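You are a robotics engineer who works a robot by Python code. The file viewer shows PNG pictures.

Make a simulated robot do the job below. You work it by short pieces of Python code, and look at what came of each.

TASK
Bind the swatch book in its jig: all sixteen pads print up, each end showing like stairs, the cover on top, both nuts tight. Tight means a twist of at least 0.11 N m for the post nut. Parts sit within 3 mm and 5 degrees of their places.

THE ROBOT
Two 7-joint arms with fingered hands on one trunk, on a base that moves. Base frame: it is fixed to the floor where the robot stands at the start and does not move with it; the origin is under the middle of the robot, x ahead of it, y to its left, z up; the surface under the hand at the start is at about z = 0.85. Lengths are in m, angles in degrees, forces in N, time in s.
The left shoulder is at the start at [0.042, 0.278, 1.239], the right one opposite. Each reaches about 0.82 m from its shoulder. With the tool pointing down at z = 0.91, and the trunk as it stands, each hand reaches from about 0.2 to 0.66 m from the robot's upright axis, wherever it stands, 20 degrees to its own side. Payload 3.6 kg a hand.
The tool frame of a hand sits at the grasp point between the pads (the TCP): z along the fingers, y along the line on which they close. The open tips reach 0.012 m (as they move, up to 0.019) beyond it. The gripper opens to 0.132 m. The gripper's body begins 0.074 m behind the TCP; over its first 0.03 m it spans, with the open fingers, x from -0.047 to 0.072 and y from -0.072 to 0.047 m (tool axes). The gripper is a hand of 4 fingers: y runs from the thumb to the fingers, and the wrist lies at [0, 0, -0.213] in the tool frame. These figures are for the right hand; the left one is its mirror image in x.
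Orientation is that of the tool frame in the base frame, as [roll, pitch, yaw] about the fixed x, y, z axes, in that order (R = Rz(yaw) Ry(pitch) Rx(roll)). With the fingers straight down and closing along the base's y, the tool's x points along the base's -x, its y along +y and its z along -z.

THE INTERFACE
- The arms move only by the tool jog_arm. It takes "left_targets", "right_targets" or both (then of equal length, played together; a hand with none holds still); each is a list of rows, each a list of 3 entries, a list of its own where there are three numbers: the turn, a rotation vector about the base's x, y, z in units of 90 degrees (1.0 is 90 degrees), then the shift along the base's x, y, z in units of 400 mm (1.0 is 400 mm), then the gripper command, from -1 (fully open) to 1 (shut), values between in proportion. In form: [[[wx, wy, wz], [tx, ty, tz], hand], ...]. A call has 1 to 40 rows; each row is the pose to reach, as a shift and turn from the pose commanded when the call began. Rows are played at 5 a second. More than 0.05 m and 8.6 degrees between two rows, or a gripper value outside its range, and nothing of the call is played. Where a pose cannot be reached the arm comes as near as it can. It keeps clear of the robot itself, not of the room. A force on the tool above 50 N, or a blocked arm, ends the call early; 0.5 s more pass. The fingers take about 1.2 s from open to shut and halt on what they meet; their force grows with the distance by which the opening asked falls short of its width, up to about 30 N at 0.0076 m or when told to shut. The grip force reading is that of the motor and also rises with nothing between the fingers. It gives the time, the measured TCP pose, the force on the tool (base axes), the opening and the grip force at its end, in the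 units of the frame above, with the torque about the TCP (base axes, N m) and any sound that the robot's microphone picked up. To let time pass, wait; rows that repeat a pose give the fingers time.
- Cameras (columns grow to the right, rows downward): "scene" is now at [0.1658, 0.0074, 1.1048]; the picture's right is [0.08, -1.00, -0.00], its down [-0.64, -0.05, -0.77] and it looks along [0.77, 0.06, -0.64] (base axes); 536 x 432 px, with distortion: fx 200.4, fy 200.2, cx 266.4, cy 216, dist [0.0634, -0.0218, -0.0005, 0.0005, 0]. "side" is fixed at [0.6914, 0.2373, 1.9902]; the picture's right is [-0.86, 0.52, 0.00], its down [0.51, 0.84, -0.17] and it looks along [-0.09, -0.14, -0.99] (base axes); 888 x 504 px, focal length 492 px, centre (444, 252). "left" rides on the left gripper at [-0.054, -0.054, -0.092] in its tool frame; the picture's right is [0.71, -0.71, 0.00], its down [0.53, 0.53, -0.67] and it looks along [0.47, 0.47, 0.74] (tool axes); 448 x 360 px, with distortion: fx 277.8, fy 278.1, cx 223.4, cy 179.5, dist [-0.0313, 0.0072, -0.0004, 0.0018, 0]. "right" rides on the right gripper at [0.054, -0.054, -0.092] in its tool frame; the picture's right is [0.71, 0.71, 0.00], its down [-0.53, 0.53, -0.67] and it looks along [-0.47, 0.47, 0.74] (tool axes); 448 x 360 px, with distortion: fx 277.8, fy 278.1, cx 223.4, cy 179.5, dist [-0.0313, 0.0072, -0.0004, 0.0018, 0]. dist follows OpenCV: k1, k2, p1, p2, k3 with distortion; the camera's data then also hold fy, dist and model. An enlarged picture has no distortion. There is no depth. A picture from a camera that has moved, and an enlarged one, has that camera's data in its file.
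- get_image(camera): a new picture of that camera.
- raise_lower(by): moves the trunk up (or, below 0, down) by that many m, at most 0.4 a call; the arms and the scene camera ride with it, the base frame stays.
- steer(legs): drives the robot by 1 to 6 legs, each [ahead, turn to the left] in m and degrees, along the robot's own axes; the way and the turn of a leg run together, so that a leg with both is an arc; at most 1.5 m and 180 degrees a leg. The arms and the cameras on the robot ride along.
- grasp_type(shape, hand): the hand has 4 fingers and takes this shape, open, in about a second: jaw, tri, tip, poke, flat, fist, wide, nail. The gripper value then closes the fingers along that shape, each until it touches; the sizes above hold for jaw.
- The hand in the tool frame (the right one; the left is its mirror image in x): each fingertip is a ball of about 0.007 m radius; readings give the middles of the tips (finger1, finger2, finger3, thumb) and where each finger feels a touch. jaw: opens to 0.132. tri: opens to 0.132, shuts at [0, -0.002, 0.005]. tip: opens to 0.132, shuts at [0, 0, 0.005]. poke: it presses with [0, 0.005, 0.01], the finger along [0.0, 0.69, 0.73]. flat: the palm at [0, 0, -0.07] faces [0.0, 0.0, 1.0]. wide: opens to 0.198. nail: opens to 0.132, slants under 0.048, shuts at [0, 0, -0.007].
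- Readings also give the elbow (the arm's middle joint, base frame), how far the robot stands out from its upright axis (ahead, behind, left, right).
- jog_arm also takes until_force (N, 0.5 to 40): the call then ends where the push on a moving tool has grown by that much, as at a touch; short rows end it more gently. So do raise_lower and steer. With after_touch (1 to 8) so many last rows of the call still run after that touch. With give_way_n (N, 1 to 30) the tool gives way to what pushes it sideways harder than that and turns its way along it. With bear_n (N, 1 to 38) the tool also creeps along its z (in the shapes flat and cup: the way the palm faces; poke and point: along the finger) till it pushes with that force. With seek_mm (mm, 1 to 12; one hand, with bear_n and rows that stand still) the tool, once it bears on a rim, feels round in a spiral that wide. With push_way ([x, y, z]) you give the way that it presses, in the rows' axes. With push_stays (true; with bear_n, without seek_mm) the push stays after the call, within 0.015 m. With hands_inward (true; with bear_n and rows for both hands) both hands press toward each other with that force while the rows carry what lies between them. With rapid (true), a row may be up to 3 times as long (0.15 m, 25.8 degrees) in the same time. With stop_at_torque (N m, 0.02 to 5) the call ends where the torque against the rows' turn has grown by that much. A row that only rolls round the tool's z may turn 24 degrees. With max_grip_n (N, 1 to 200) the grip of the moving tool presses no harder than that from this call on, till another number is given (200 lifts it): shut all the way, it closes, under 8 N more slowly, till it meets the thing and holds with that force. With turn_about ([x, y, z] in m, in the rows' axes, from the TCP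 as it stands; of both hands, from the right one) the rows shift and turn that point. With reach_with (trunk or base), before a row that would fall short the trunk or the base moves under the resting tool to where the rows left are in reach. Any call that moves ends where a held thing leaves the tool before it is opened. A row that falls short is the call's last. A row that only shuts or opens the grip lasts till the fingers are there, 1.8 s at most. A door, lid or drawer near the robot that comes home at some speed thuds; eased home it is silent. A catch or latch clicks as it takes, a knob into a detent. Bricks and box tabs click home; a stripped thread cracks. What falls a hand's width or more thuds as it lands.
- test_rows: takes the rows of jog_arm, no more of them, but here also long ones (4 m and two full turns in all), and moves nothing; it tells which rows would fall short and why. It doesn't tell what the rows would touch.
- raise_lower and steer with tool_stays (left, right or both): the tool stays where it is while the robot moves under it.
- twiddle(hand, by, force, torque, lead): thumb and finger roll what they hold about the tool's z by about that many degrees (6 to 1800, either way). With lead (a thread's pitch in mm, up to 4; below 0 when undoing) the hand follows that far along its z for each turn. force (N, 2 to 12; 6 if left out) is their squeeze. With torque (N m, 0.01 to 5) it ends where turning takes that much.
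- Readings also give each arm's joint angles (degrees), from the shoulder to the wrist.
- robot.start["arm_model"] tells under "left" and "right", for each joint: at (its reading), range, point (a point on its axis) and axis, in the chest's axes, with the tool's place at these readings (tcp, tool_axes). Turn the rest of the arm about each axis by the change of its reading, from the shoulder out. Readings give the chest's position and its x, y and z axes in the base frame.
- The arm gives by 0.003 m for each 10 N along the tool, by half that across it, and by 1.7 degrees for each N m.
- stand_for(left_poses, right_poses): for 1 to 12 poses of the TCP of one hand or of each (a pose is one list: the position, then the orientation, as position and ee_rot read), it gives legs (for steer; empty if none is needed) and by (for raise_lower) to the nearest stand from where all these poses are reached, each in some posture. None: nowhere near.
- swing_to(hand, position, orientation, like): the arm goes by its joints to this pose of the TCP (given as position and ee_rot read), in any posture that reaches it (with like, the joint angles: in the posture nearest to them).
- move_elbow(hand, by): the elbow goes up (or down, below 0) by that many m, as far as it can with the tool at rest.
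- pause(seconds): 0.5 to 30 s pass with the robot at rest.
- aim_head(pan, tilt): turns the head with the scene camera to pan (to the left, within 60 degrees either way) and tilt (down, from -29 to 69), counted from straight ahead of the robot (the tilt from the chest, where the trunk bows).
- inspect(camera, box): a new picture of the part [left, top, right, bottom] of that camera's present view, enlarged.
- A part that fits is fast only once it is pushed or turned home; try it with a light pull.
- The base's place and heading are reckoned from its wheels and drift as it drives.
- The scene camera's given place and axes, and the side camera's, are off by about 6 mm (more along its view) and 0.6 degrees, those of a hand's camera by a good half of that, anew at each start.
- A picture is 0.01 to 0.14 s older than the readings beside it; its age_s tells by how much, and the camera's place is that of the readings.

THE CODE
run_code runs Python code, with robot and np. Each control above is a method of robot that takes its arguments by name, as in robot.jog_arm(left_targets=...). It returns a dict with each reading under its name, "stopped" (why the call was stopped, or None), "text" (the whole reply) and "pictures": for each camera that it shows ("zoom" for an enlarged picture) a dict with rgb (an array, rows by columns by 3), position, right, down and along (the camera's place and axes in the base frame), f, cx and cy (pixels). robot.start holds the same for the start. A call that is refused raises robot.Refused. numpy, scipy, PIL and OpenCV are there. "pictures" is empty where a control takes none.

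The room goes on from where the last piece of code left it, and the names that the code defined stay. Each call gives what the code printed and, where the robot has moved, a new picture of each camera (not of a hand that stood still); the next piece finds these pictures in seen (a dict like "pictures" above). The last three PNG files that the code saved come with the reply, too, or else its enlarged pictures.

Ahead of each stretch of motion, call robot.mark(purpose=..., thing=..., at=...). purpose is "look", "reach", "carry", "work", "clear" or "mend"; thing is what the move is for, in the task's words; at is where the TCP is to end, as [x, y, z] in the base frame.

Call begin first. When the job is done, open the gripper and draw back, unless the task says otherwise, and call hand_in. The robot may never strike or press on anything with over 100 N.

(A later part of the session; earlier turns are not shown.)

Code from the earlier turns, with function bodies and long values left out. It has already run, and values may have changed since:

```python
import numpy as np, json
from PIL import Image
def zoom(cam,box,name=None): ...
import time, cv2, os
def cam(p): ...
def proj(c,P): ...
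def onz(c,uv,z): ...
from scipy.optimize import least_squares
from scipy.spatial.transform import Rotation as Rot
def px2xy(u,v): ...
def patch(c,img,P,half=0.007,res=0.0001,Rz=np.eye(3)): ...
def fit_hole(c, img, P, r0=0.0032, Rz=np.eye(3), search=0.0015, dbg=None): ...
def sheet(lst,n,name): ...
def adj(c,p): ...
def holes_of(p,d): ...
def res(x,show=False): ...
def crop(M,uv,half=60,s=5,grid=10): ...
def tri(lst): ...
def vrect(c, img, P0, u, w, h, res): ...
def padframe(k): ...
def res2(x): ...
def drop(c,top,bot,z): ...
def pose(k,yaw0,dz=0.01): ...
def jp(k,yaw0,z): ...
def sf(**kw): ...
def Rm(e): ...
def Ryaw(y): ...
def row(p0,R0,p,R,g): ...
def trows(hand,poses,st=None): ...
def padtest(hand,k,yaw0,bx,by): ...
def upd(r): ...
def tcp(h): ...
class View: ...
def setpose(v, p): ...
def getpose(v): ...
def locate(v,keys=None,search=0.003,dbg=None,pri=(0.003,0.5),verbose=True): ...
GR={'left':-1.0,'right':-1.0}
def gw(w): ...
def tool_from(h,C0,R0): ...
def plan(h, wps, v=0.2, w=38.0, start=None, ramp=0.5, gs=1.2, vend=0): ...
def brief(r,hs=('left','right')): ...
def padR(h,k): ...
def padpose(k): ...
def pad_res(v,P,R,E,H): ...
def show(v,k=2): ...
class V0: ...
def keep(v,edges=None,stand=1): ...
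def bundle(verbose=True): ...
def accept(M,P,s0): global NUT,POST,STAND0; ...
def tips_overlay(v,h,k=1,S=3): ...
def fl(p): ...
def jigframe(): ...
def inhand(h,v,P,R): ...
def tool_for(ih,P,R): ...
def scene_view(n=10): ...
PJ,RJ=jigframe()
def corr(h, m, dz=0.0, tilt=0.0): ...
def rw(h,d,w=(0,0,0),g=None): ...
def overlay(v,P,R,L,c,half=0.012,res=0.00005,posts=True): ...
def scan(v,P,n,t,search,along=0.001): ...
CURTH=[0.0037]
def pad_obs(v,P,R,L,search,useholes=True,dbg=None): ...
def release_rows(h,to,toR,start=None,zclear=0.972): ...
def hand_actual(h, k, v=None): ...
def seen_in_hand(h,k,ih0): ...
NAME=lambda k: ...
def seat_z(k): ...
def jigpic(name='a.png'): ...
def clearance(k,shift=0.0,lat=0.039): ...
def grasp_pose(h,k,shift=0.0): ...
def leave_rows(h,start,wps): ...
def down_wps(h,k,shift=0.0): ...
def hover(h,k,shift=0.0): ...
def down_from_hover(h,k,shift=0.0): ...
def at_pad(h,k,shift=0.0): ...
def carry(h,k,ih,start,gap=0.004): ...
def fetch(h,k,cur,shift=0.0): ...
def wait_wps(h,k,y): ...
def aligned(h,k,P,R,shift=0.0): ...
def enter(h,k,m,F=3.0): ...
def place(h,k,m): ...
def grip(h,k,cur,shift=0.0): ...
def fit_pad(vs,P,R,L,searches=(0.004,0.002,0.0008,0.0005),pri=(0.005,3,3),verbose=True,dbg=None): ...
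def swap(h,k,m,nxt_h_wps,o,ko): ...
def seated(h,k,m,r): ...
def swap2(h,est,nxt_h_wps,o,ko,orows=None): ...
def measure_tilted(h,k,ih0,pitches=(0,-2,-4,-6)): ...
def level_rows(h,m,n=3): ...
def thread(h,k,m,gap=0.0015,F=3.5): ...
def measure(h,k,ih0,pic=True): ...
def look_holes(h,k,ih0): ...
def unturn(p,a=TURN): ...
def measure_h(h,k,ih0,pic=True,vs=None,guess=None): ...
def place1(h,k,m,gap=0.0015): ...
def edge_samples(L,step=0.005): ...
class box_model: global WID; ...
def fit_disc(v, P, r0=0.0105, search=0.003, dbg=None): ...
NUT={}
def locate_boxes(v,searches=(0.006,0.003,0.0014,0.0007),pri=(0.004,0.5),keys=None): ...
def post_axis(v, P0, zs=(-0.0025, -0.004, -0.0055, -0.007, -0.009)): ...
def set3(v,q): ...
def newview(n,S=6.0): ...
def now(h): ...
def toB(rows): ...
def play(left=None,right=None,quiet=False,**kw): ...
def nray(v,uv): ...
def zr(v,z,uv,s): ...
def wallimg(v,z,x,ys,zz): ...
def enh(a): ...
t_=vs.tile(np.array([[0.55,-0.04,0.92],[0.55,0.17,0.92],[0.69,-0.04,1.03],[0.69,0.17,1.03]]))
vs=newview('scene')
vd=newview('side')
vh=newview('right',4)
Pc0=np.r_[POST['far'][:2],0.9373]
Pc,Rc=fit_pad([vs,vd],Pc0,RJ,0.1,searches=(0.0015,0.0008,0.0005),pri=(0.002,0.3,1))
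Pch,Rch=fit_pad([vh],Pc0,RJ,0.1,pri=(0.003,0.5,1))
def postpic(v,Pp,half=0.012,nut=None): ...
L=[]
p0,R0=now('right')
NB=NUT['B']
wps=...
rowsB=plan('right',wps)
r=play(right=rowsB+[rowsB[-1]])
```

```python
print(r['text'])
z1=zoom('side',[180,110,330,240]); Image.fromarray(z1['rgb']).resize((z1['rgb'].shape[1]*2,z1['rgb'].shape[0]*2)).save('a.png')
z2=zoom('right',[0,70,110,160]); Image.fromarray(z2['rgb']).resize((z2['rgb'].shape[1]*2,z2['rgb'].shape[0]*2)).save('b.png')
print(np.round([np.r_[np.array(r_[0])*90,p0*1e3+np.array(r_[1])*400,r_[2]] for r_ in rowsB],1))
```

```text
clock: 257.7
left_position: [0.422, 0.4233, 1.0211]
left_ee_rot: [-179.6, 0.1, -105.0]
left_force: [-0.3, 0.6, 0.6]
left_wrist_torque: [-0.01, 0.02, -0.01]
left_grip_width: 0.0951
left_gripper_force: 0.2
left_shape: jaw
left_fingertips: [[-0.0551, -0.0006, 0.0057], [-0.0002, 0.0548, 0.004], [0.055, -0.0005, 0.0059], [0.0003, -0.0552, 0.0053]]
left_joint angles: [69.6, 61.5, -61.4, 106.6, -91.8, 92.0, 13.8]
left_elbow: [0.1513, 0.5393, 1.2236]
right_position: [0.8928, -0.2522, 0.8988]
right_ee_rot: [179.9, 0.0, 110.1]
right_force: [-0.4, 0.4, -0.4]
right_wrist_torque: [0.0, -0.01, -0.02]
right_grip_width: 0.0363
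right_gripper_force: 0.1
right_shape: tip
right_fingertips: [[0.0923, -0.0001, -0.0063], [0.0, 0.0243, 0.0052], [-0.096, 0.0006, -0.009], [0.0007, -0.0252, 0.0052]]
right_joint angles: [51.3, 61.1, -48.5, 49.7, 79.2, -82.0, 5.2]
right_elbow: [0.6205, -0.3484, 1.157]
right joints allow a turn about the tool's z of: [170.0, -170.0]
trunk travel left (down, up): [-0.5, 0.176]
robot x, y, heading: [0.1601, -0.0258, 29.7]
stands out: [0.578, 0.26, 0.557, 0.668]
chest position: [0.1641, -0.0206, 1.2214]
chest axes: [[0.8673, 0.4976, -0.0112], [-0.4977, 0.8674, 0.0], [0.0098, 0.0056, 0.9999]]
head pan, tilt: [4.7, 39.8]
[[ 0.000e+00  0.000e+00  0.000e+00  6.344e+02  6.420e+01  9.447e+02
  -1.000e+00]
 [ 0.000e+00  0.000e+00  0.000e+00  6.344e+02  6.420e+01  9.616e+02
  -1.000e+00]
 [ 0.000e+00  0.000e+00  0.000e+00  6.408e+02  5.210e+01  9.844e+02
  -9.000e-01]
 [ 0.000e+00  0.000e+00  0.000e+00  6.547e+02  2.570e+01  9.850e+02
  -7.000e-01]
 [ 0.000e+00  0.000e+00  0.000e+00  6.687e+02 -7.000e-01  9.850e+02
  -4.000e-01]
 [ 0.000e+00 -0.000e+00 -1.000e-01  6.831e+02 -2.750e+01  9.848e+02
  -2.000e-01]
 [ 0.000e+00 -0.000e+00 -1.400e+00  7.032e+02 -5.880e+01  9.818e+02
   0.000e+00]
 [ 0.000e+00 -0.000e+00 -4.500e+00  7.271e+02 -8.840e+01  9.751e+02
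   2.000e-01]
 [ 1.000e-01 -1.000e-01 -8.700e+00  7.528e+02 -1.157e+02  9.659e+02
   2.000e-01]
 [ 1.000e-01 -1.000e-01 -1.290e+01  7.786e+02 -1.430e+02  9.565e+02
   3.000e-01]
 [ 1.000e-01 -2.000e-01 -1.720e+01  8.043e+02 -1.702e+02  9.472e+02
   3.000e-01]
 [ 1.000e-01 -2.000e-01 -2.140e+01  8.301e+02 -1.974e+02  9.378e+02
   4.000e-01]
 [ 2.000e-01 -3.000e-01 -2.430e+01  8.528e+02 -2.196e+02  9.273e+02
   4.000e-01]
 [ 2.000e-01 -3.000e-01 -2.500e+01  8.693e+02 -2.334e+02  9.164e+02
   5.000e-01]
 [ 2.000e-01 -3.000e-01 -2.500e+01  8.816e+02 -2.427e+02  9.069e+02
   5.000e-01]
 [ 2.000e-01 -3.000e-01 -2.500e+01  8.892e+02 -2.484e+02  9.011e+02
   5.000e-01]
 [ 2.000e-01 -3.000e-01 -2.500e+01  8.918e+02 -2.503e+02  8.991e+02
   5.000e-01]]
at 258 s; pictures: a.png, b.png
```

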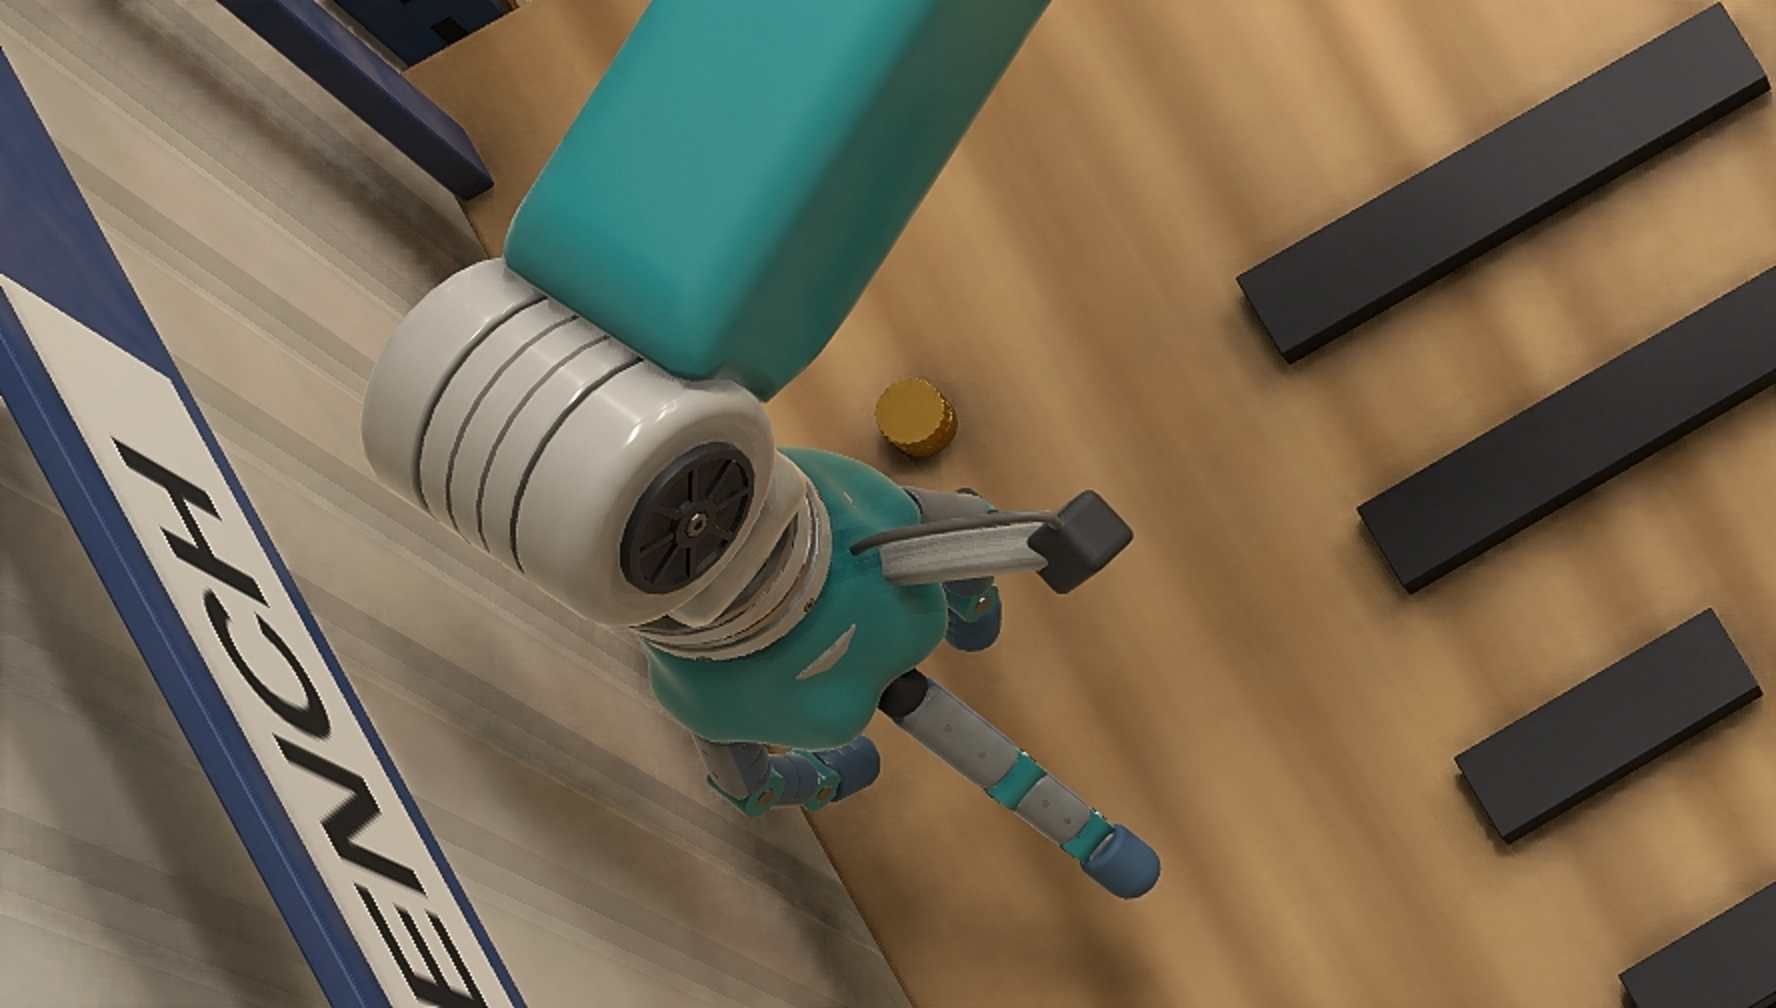

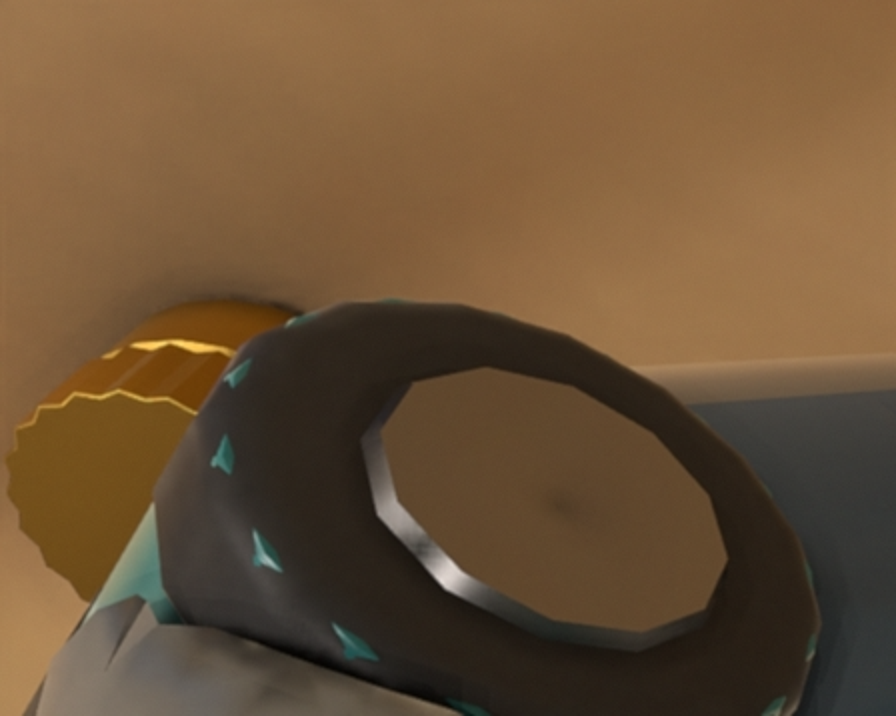

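```python
vd=newview('side'); vh=newview('right',4); dbg=[]
d=zr(vd,z1,(910,413),2.0); Pn=vd.C+d*(0.8642-vd.C[2])/d[2]; print(Pn)
Pn,r_,n_=fit_disc(vd,Pn,dbg=dbg); print(Pn,r_)
Pa,r_,n_=fit_disc(vd,NUT['A'],dbg=dbg); print(Pa,r_,NUT['A'])
im,pl,ci=postpic(vh,Pn-[0,0,0.004],0.016); pl(Pn+0.0105*ci,(0,255,255)); pl(Pn-[0,0,0.0124]+0.009*ci,(0,255,0))
dbg.append(cv2.resize(im,(400,400))); sheet(dbg,3,'a.png')
CURTH[0]=0.0047; fit_pad([newview('scene'),vd],Pc,Rc,0.1,searches=(0.0015,0.0008,0.0005),pri=(0.002,0.3,1))
```

```text
[ 0.85767251 -0.3408219   0.8642    ]
[ 0.85747251 -0.3417219   0.8642    ] 0.010499999999999999
[ 0.6806214  -0.44202757  0.86454879] 0.0104 [ 0.6806214  -0.44182757  0.86454879]
   scene edges 78 / 78 holes 0 / 0 med 0.28
   side edges 66 / 66 holes 0 / 0 med 0.12
   pad [670.64  64.34 937.32] rpy [-0.05 -0.05 -0.12] sd [0.05 0.03 0.04] [0.1  0.03 0.04]
at 258 s; pictures: a.png
```

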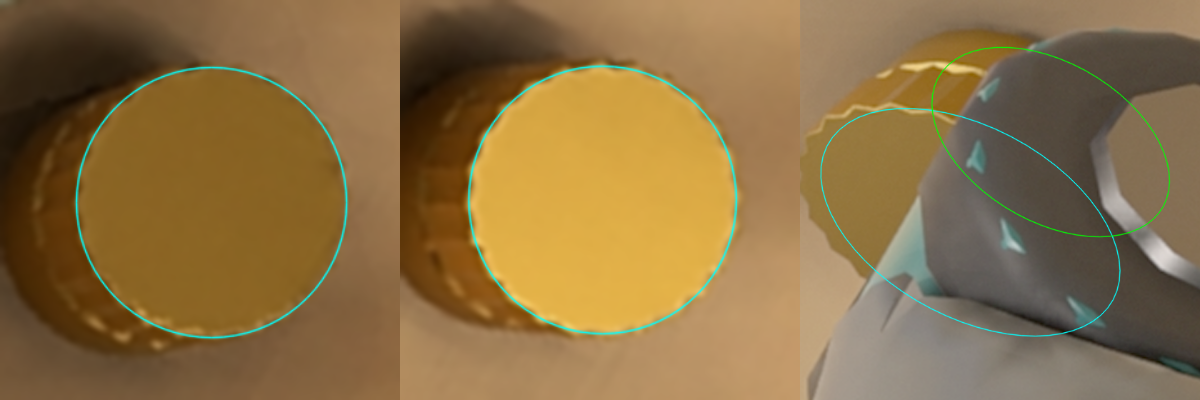

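```python
NUT['B']=Pn; NB=Pn
p0,R0=now('right')
rows=plan('right',[(NB+[0.005,0.02,0.034],None,None,0.01),(NB+[-0.001,-0.001,0.022],None,None,0,0.08)],v=0.15)
print(len(rows),robot.test_rows(right_targets=toB(rows))['text'])
robot.mark(purpose='reach',thing='first post nut',at=fl(NB))
r=play(right=rows+[rows[-1]])
print(r['right_fingertips'])
```

```text
7 every row is in reach
right fingertips at the last pose, as now bent (base frame): [[0.824, -0.259, 0.892], [0.879, -0.337, 0.881], [0.888, -0.435, 0.895], [0.832, -0.354, 0.881]]
t 259.4 stopped: None []
  right [0.856, -0.3448, 0.886] [179.8, 0.0, 110.1] F [0.0, 0.0, -1.1] T [0.04, 0.02, -0.01] w 0.0363 gf 0.1
  >> ["right joints allow a turn about the tool's z of: [170.0, -170.0]"]
[[0.0923, -0.0001, -0.0063], [-0.0002, 0.0238, 0.0044], [-0.0961, 0.0002, -0.0102], [0.0007, -0.0252, 0.0052]]
at 259 s; pictures: scene, right, side
```

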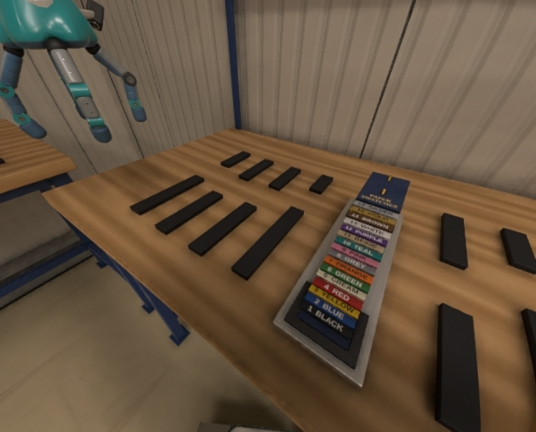

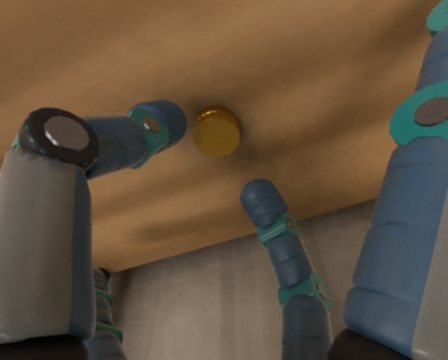

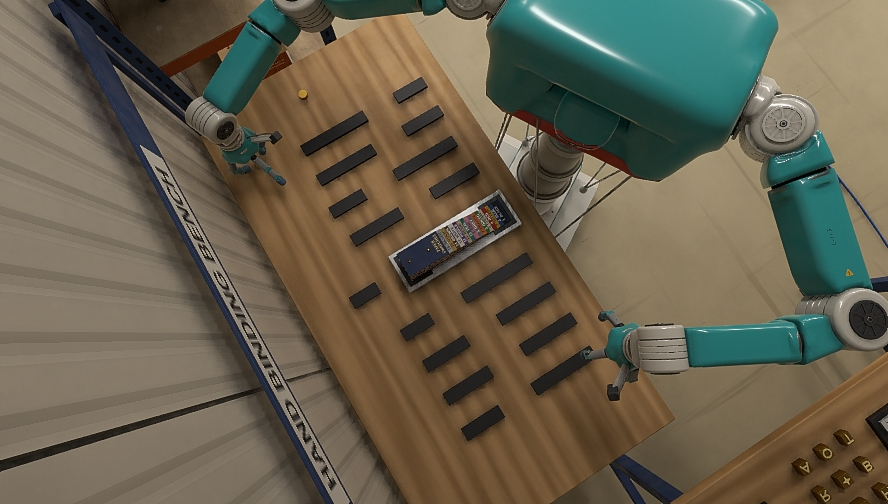

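```python
vh=newview('right',5); dbg=[]
p0,R0=tool_from('right',vh.C0,vh.R0); print(p0)
Pm,r_,n_=fit_disc(vh,NB,search=0.004,dbg=dbg); print(Pm,r_,'in tool',R0.inv().apply(Pm-p0)*1e3)
im,pl,ci=postpic(vh,Pm-[0,0,0.004],0.016); pl(Pm+r_*ci,(0,255,255)); pl(Pm-[0,0,0.0124]+0.009*ci,(0,255,0)); pl(Pm-[0,0,0.006]+r_*ci,(255,0,255))
im0,_,_=postpic(vh,Pm-[0,0,0.004],0.016)
sheet([cv2.resize(dbg[0],(560,560)),im,im0],3,'a.png')
```

```text
[ 0.85645207 -0.34293742  0.88646862]
[ 0.85547251 -0.3426219   0.8642    ] 0.010499999999999999 in tool [ 0.61423367 -0.86200158 22.26724808]
at 259 s; pictures: a.png
```

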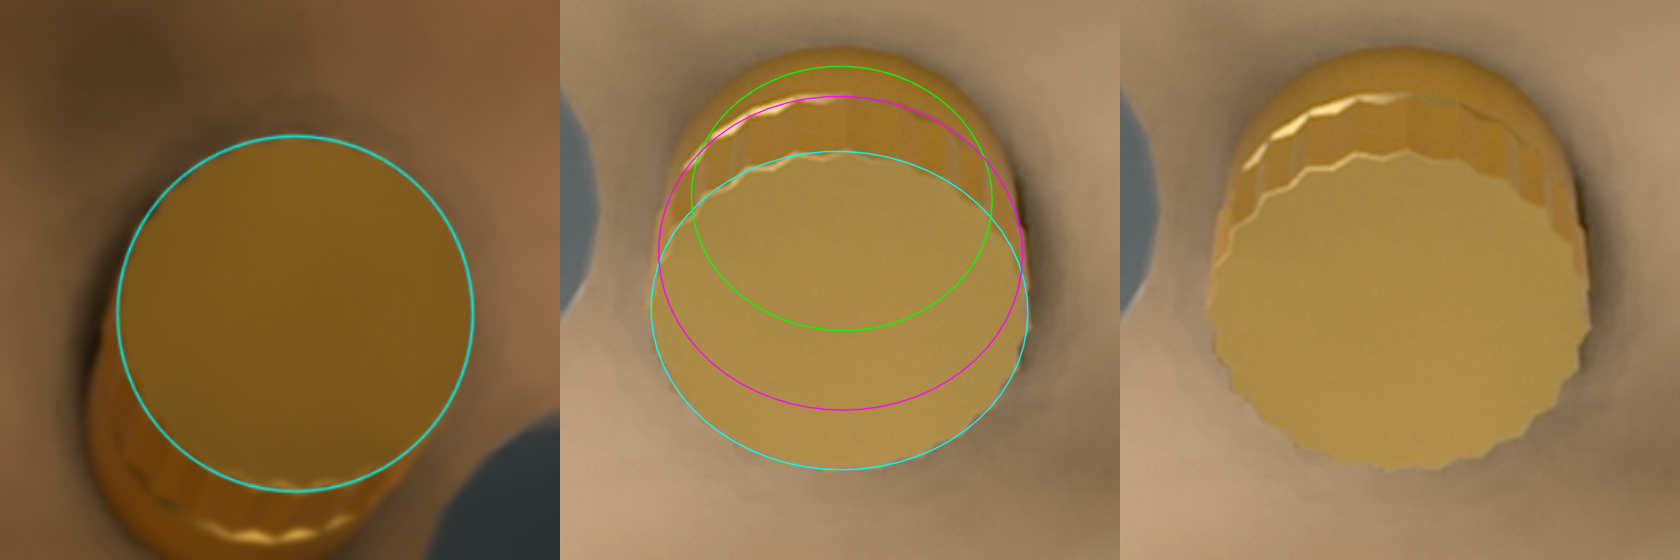

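```python
d=Pm-p0+[0,0,0.0015]
rows=[rw('right',d*np.array([a,a,b])) for a,b in((0.6,0.2),(1,0.5),(1,0.75),(1,0.92),(1,1))]
r=play(right=rows+[rows[-1]],until_force=4)
vh=newview('right',5); dbg=[]
p0,R0=tool_from('right',vh.C0,vh.R0); print(p0)
Pm,r_,n_=fit_disc(vh,NB,search=0.004,dbg=dbg); print(Pm,r_,'in tool',R0.inv().apply(Pm-p0)*1e3)
im,pl,ci=postpic(vh,Pm-[0,0,0.004],0.03); pl(Pm+r_*ci,(0,255,255)); pl(Pm-[0,0,0.0124]+0.0105*ci,(0,255,0))
sheet([cv2.resize(dbg[0],(560,560)),im],2,'a.png')
```

```text
t 260.8 stopped: None []
  right [0.8529, -0.3445, 0.8671] [179.9, 0.0, 110.1] F [0.1, -0.3, -0.1] T [0.0, 0.01, 0.03] w 0.0363 gf 0.0
  >> ["right joints allow a turn about the tool's z of: [170.0, -170.0]"]
[ 0.85361406 -0.34250042  0.86667032]
[ 0.85497251 -0.3423219   0.8642    ] 0.010599999999999998 in tool [-0.30350007  1.33102685  2.47305606]
at 261 s; pictures: scene, right, side, a.png
```

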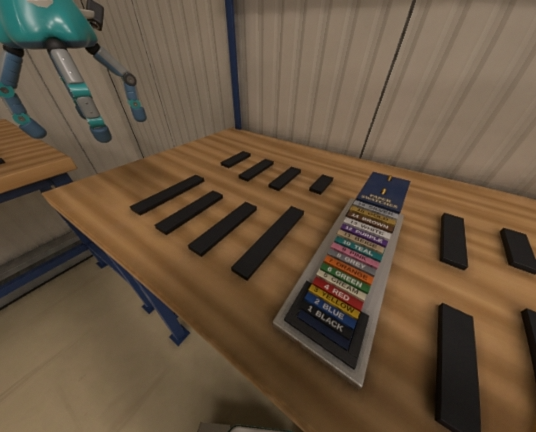

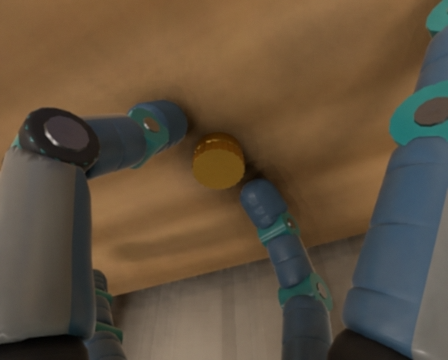

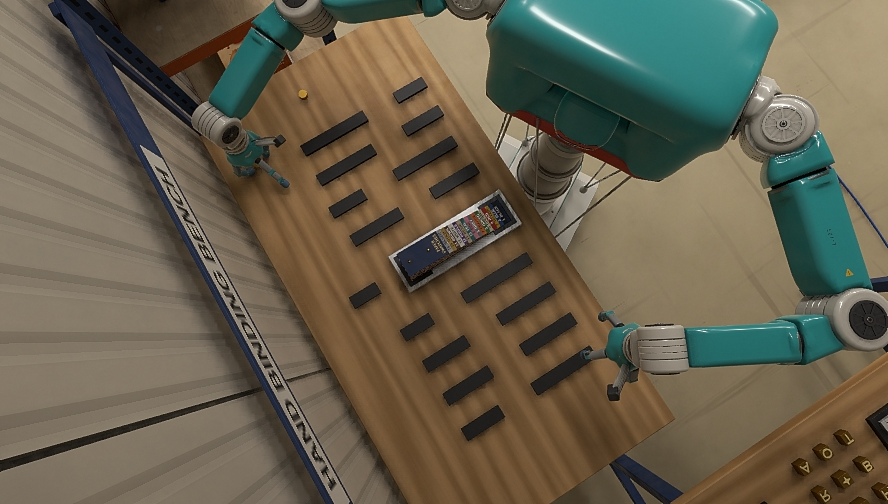

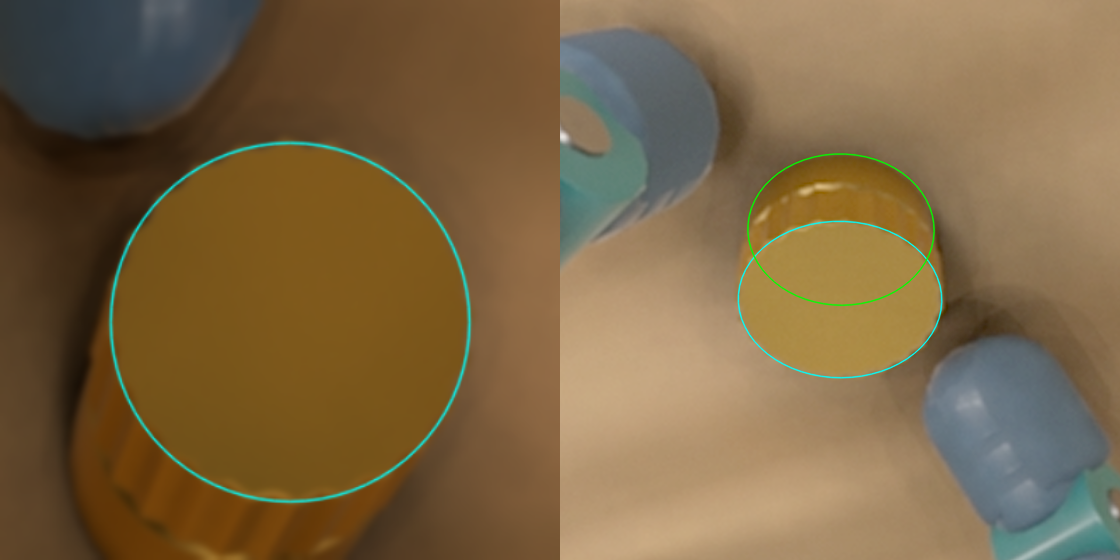

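```python
d=R0.apply([0,0.001,0.0006])
r=play(right=[rw('right',d),rw('right',d,g=1.0)],max_grip_n=7)
print(r['right_fingertips'])
def nut_in_hand(guess=(0,0,0.0015),pic=True):
    vh=newview('right',5); dbg=[]
    p0,R0=tool_from('right',vh.C0,vh.R0)
    Pm,r_,n_=fit_disc(vh,p0+R0.apply(guess),search=0.004,dbg=dbg); q=R0.inv().apply(Pm-p0); c=R0.inv().apply(vh.C-p0)
    print('nut top in tool',(q*1e3).round(2),'r',round(r_*1e3,2),'per mm deeper',((q-c)/(q-c)[2]).round(2))
    if pic:
        im,pl,ci=postpic(vh,Pm-[0,0,0.004],0.022); pl(Pm+r_*ci,(0,255,255)); pl(Pm-[0,0,0.0124]+0.0105*ci,(0,255,0))
        im0,_,_=postpic(vh,Pm-[0,0,0.004],0.022)
        sheet([cv2.resize(dbg[0],(560,560)),im,im0],3,'a.png')
    return q,vh
q,vh=nut_in_hand()
```

```text
t 262.5 stopped: None [('right_touch', [None, [0.0, 0.0106, 0.0048], None, [-0.0001, -0.0096, 0.0049]])]
  right [0.8566, -0.344, 0.8647] [179.9, 0.0, 110.1] F [-1.0, 0.6, -0.4] T [0.01, 0.03, 0.0] w 0.0188 gf 6.8
  >> ["right joints allow a turn about the tool's z of: [170.0, -170.0]"]
[[0.0892, -0.0002, -0.0034], [0.0, 0.016, 0.0047], [-0.0912, 0.0005, -0.0044], [-0.0005, -0.0147, 0.005]]
nut top in tool [-0.88  0.95  1.5 ] r 10.6 per mm deeper [-0.61  0.58  1.  ]
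at 262 s; pictures: scene, right, side, a.png
```

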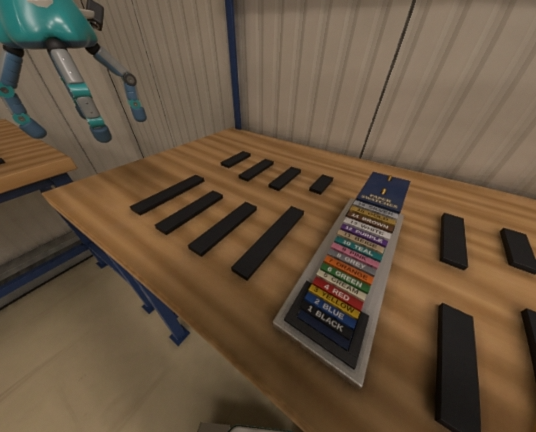

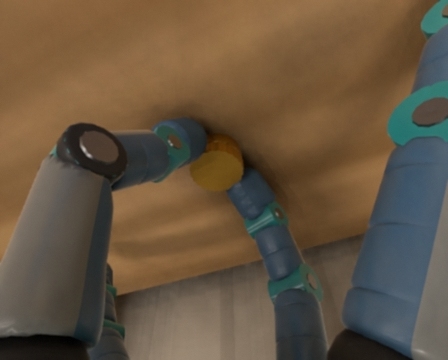

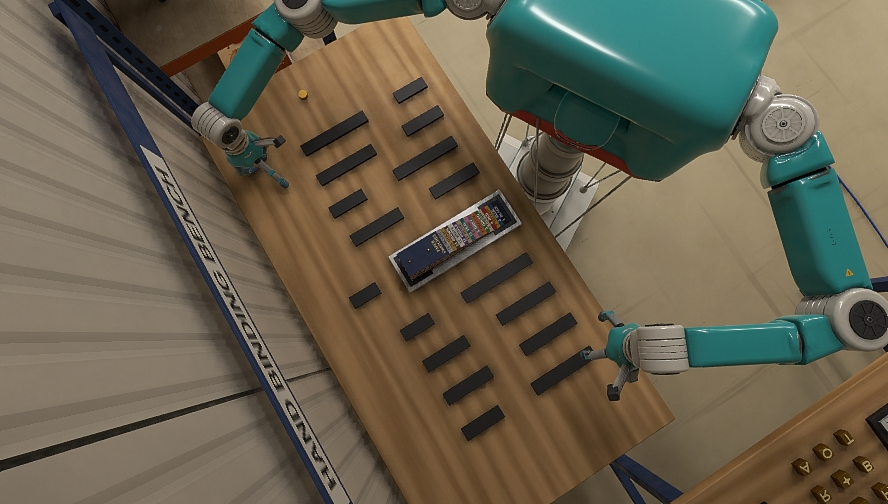

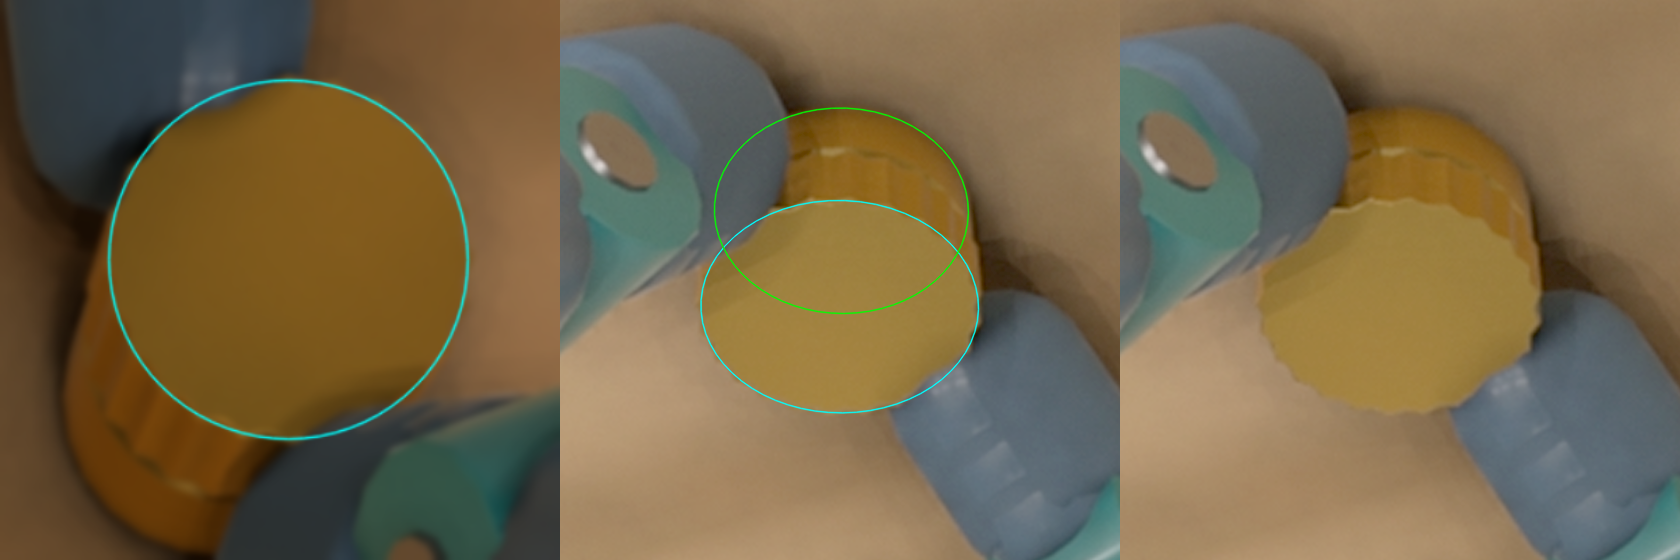

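```python
qB=np.array([-0.0004,0.0005,0.0007]); NH=0.0124; TIPZ=0.9451
p0,R0=now('right'); Rn=Ryaw(210)
tgt=np.r_[POST['far'][:2],TIPZ+0.004+NH]-Rn.apply(qB)
wps=[(p0+[0,0,0.012],None,None,0.002,0.06),(p0+[0,0,0.05],None,None,0.02,0.15),(np.r_[p0[:2]+0.35*(tgt-p0)[:2],0.99],Ryaw(145),None,0.06),(np.r_[tgt[:2],0.99],Rn,None,0.015),(tgt,None,None,0,0.06)]
rows=plan('right',wps,v=0.18,start=(p0,R0)); print(len(rows),robot.test_rows(right_targets=toB(rows))['text'])
robot.mark(purpose='carry',thing='first post nut',at=fl(tgt))
r=play(right=rows+[rows[-1]])
q,vh=nut_in_hand(qB)
vs=newview('scene')
t_=vs.tile(np.array([[0.60,0.03,0.93],[0.60,0.10,0.93],[0.69,0.03,0.975],[0.69,0.10,0.975]])); Image.fromarray(t_['rgb']).resize((1072,864)).save('b.png')
```

```text
20 every row is in reach
right fingertips at the last pose, as now bent (base frame): [[0.594, 0.019, 0.964], [0.663, 0.077, 0.956], [0.75, 0.108, 0.966], [0.678, 0.05, 0.956]]
t 267.1 stopped: None [('right_touch', [None, [0.0003, 0.0119, 0.0048], None, [0.0003, -0.0103, 0.0046]])]
  right [0.6708, 0.0616, 0.9621] [179.9, 0.0, -150.2] F [-0.1, 0.9, -0.3] T [0.02, 0.02, 0.0] w 0.0183 gf 7.2
  >> ["right joints allow a turn about the tool's z of: [210.0, -140.0]"]
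nut top in tool [-0.24  0.82  0.7 ] r 10.5 per mm deeper [-0.61  0.58  1.  ]
at 267 s; pictures: scene, right, side, a.png, b.png
```

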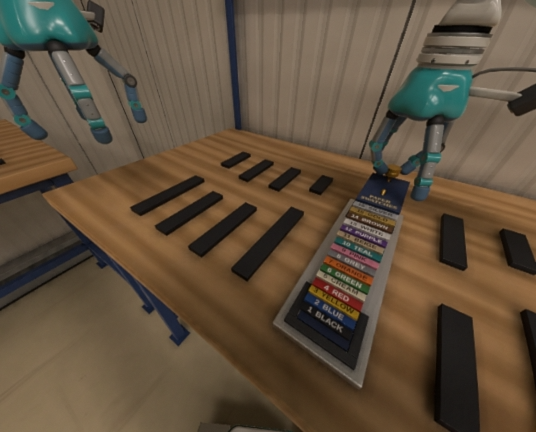

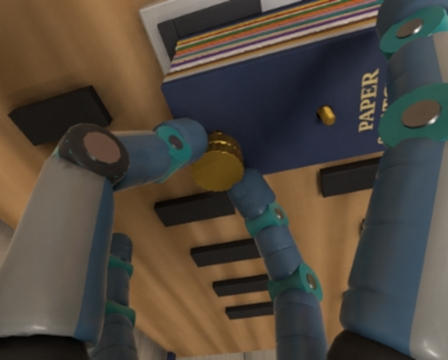

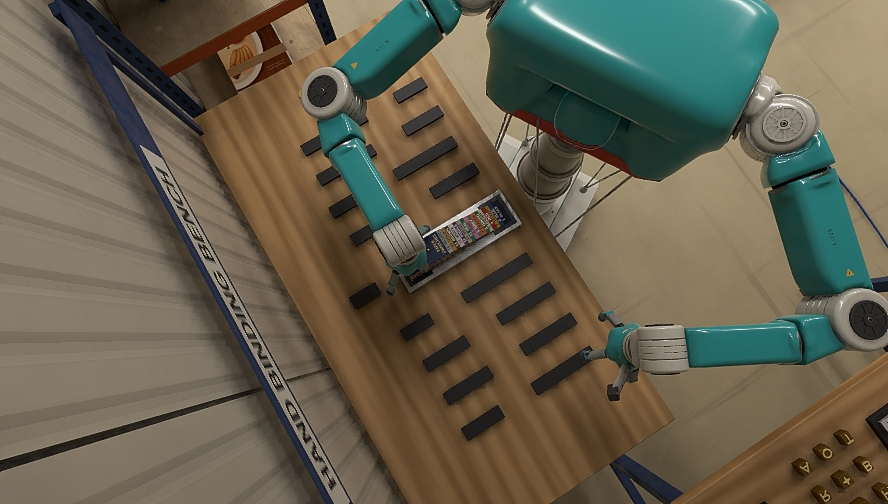

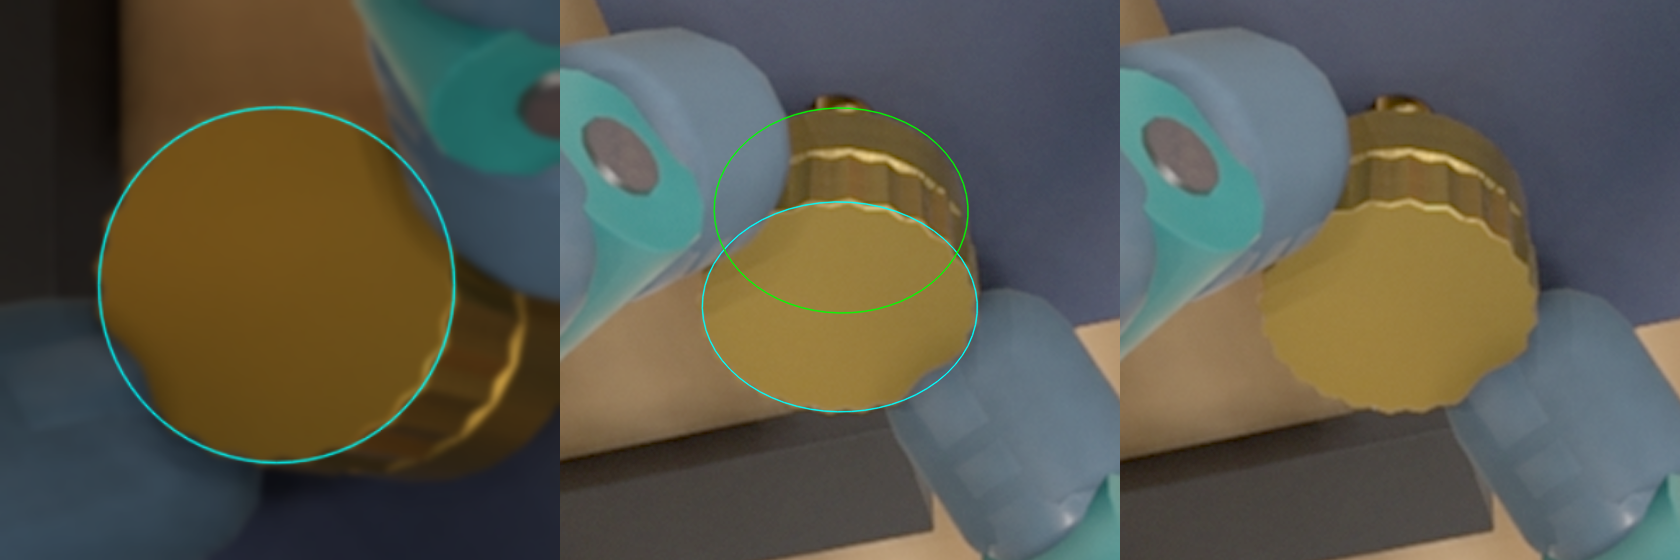

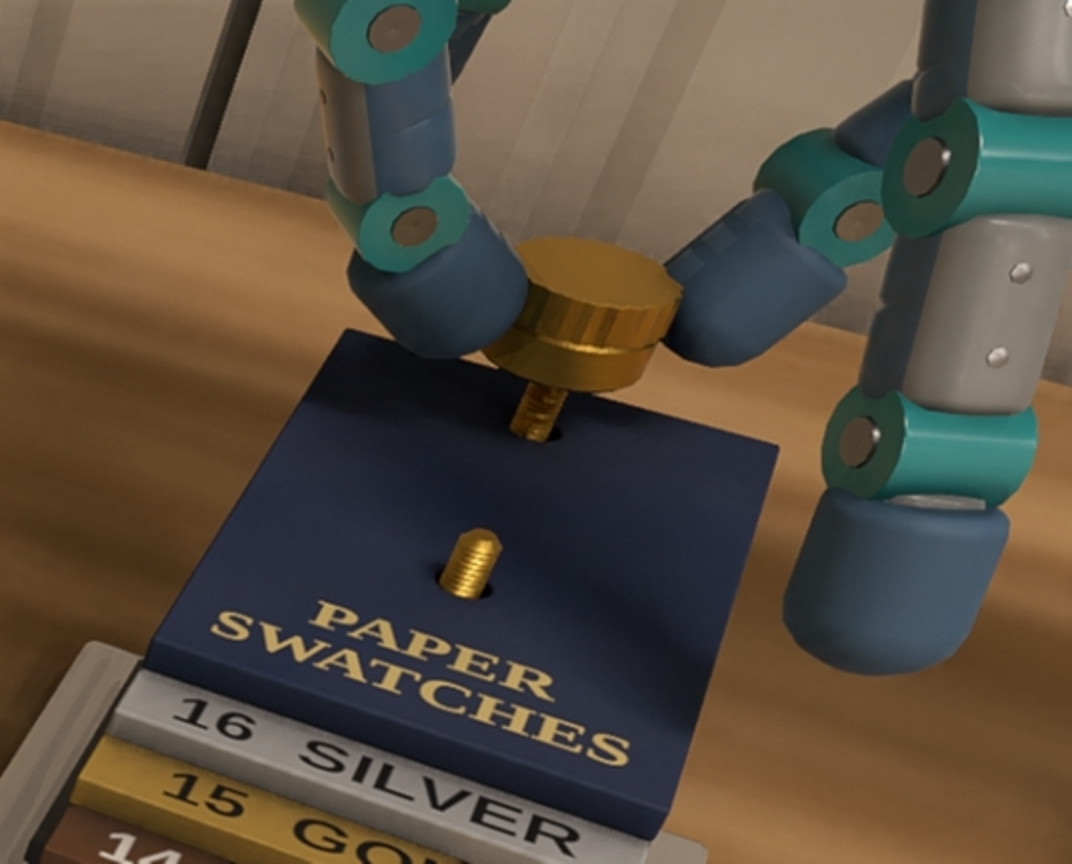

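```python
def on_cover(v,pri=(0.003,0.3,0.5),searches=(0.004,0.002,0.0008,0.0005)):
    CURTH[0]=0.0047; P_,R_=fit_pad([v],Pc,Rc,0.1,searches=searches,pri=pri,verbose=False)
    print('  ',v.name,'cover seen off by',((P_-Pc)*1e3).round(2),Rot.from_matrix(R_@Rc.T).as_rotvec(degrees=True).round(2),len(v.last[0]),len(v.lastbad))
    T=Rc@R_.T; v.C=Pc+T@(v.C-P_); v.R=v.R@T.T; return v
def nut_over(k,q,pic=True,other=None):
    vs=on_cover(newview('scene'),pri=(0.0005,0.05,0.05),searches=(0.0015,0.0008,0.0005)); vh=newview('right',5)
    p0,R0=tool_from('right',vh.C0,vh.R0); C_,Rr=vh.C.copy(),vh.R.copy(); Pn=p0+R0.apply(q)
    on_cover(vh); Pn=vh.C+vh.R.T@(Rr@(Pn-C_))
    for s in(0.003,0.001):
        dbg=[]; O=[(v,fit_disc(v,Pn,search=s,dbg=dbg)) for v in(vs,vh)]
        Pn=least_squares(lambda p:np.concatenate([(v.norm(p)[0]-o[2])*np.linalg.norm(p-v.C)*1e3 for v,o in O]),Pn,x_scale=0.001).x
    print('   res mm',[((v.norm(Pn)[0]-o[2])*np.linalg.norm(Pn-v.C)*1e3).round(2) for v,o in O],'r',[round(o[1]*1e3,1) for v,o in O])
    print('   nut top',(Pn*1e3).round(2),'off post',((Pn-POST[k])[:2]*1e3).round(2),'bottom over tip',round((Pn[2]-NH-TIPZ)*1e3,2),'over cover',round((Pn[2]-NH-Pc[2])*1e3,2))
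    if pic:
        L=[]
        for v in(vs,vh):
            im,pl,ci=postpic(v,Pn-[0,0,0.011],0.02); pl(Pn+0.0105*ci,(0,255,255)); pl(Pn-[0,0,NH]+0.0103*ci,(0,255,0))
            pl(np.r_[POST[k][:2],Pc[2]]+0.0025*ci,(255,0,255)); L.append(im)
        ko='near' if k=='far' else 'far'
        im,pl,ci=postpic(vh,POST[ko]-[0,0,0.004],0.012); pl(np.r_[POST[ko][:2],TIPZ]+0.0015*ci,(255,0,255)); pl(np.r_[POST[ko][:2],Pc[2]]+0.0025*ci,(255,0,255)); L.append(im)
        sheet(L+[cv2.resize(d,(560,560)) for d in dbg],3,'a.png')
    return Pn
Pn=nut_over('far',q)
```

```text
scene cover seen off by [ 0.67 -0.1  -0.35] [-0.    0.02 -0.  ] 78 0
   right cover seen off by [ 0.23 -3.07 -3.14] [15.35  0.47  0.33] 32 7
   res mm [array([0.57, 0.63]), array([0.07, 1.02])] r [np.float64(10.2), np.float64(10.9)]
   nut top [668.83  76.13 959.42] off post [-1.15 11.18] bottom over tip 1.92 over cover 9.71
at 267 s; pictures: a.png
```

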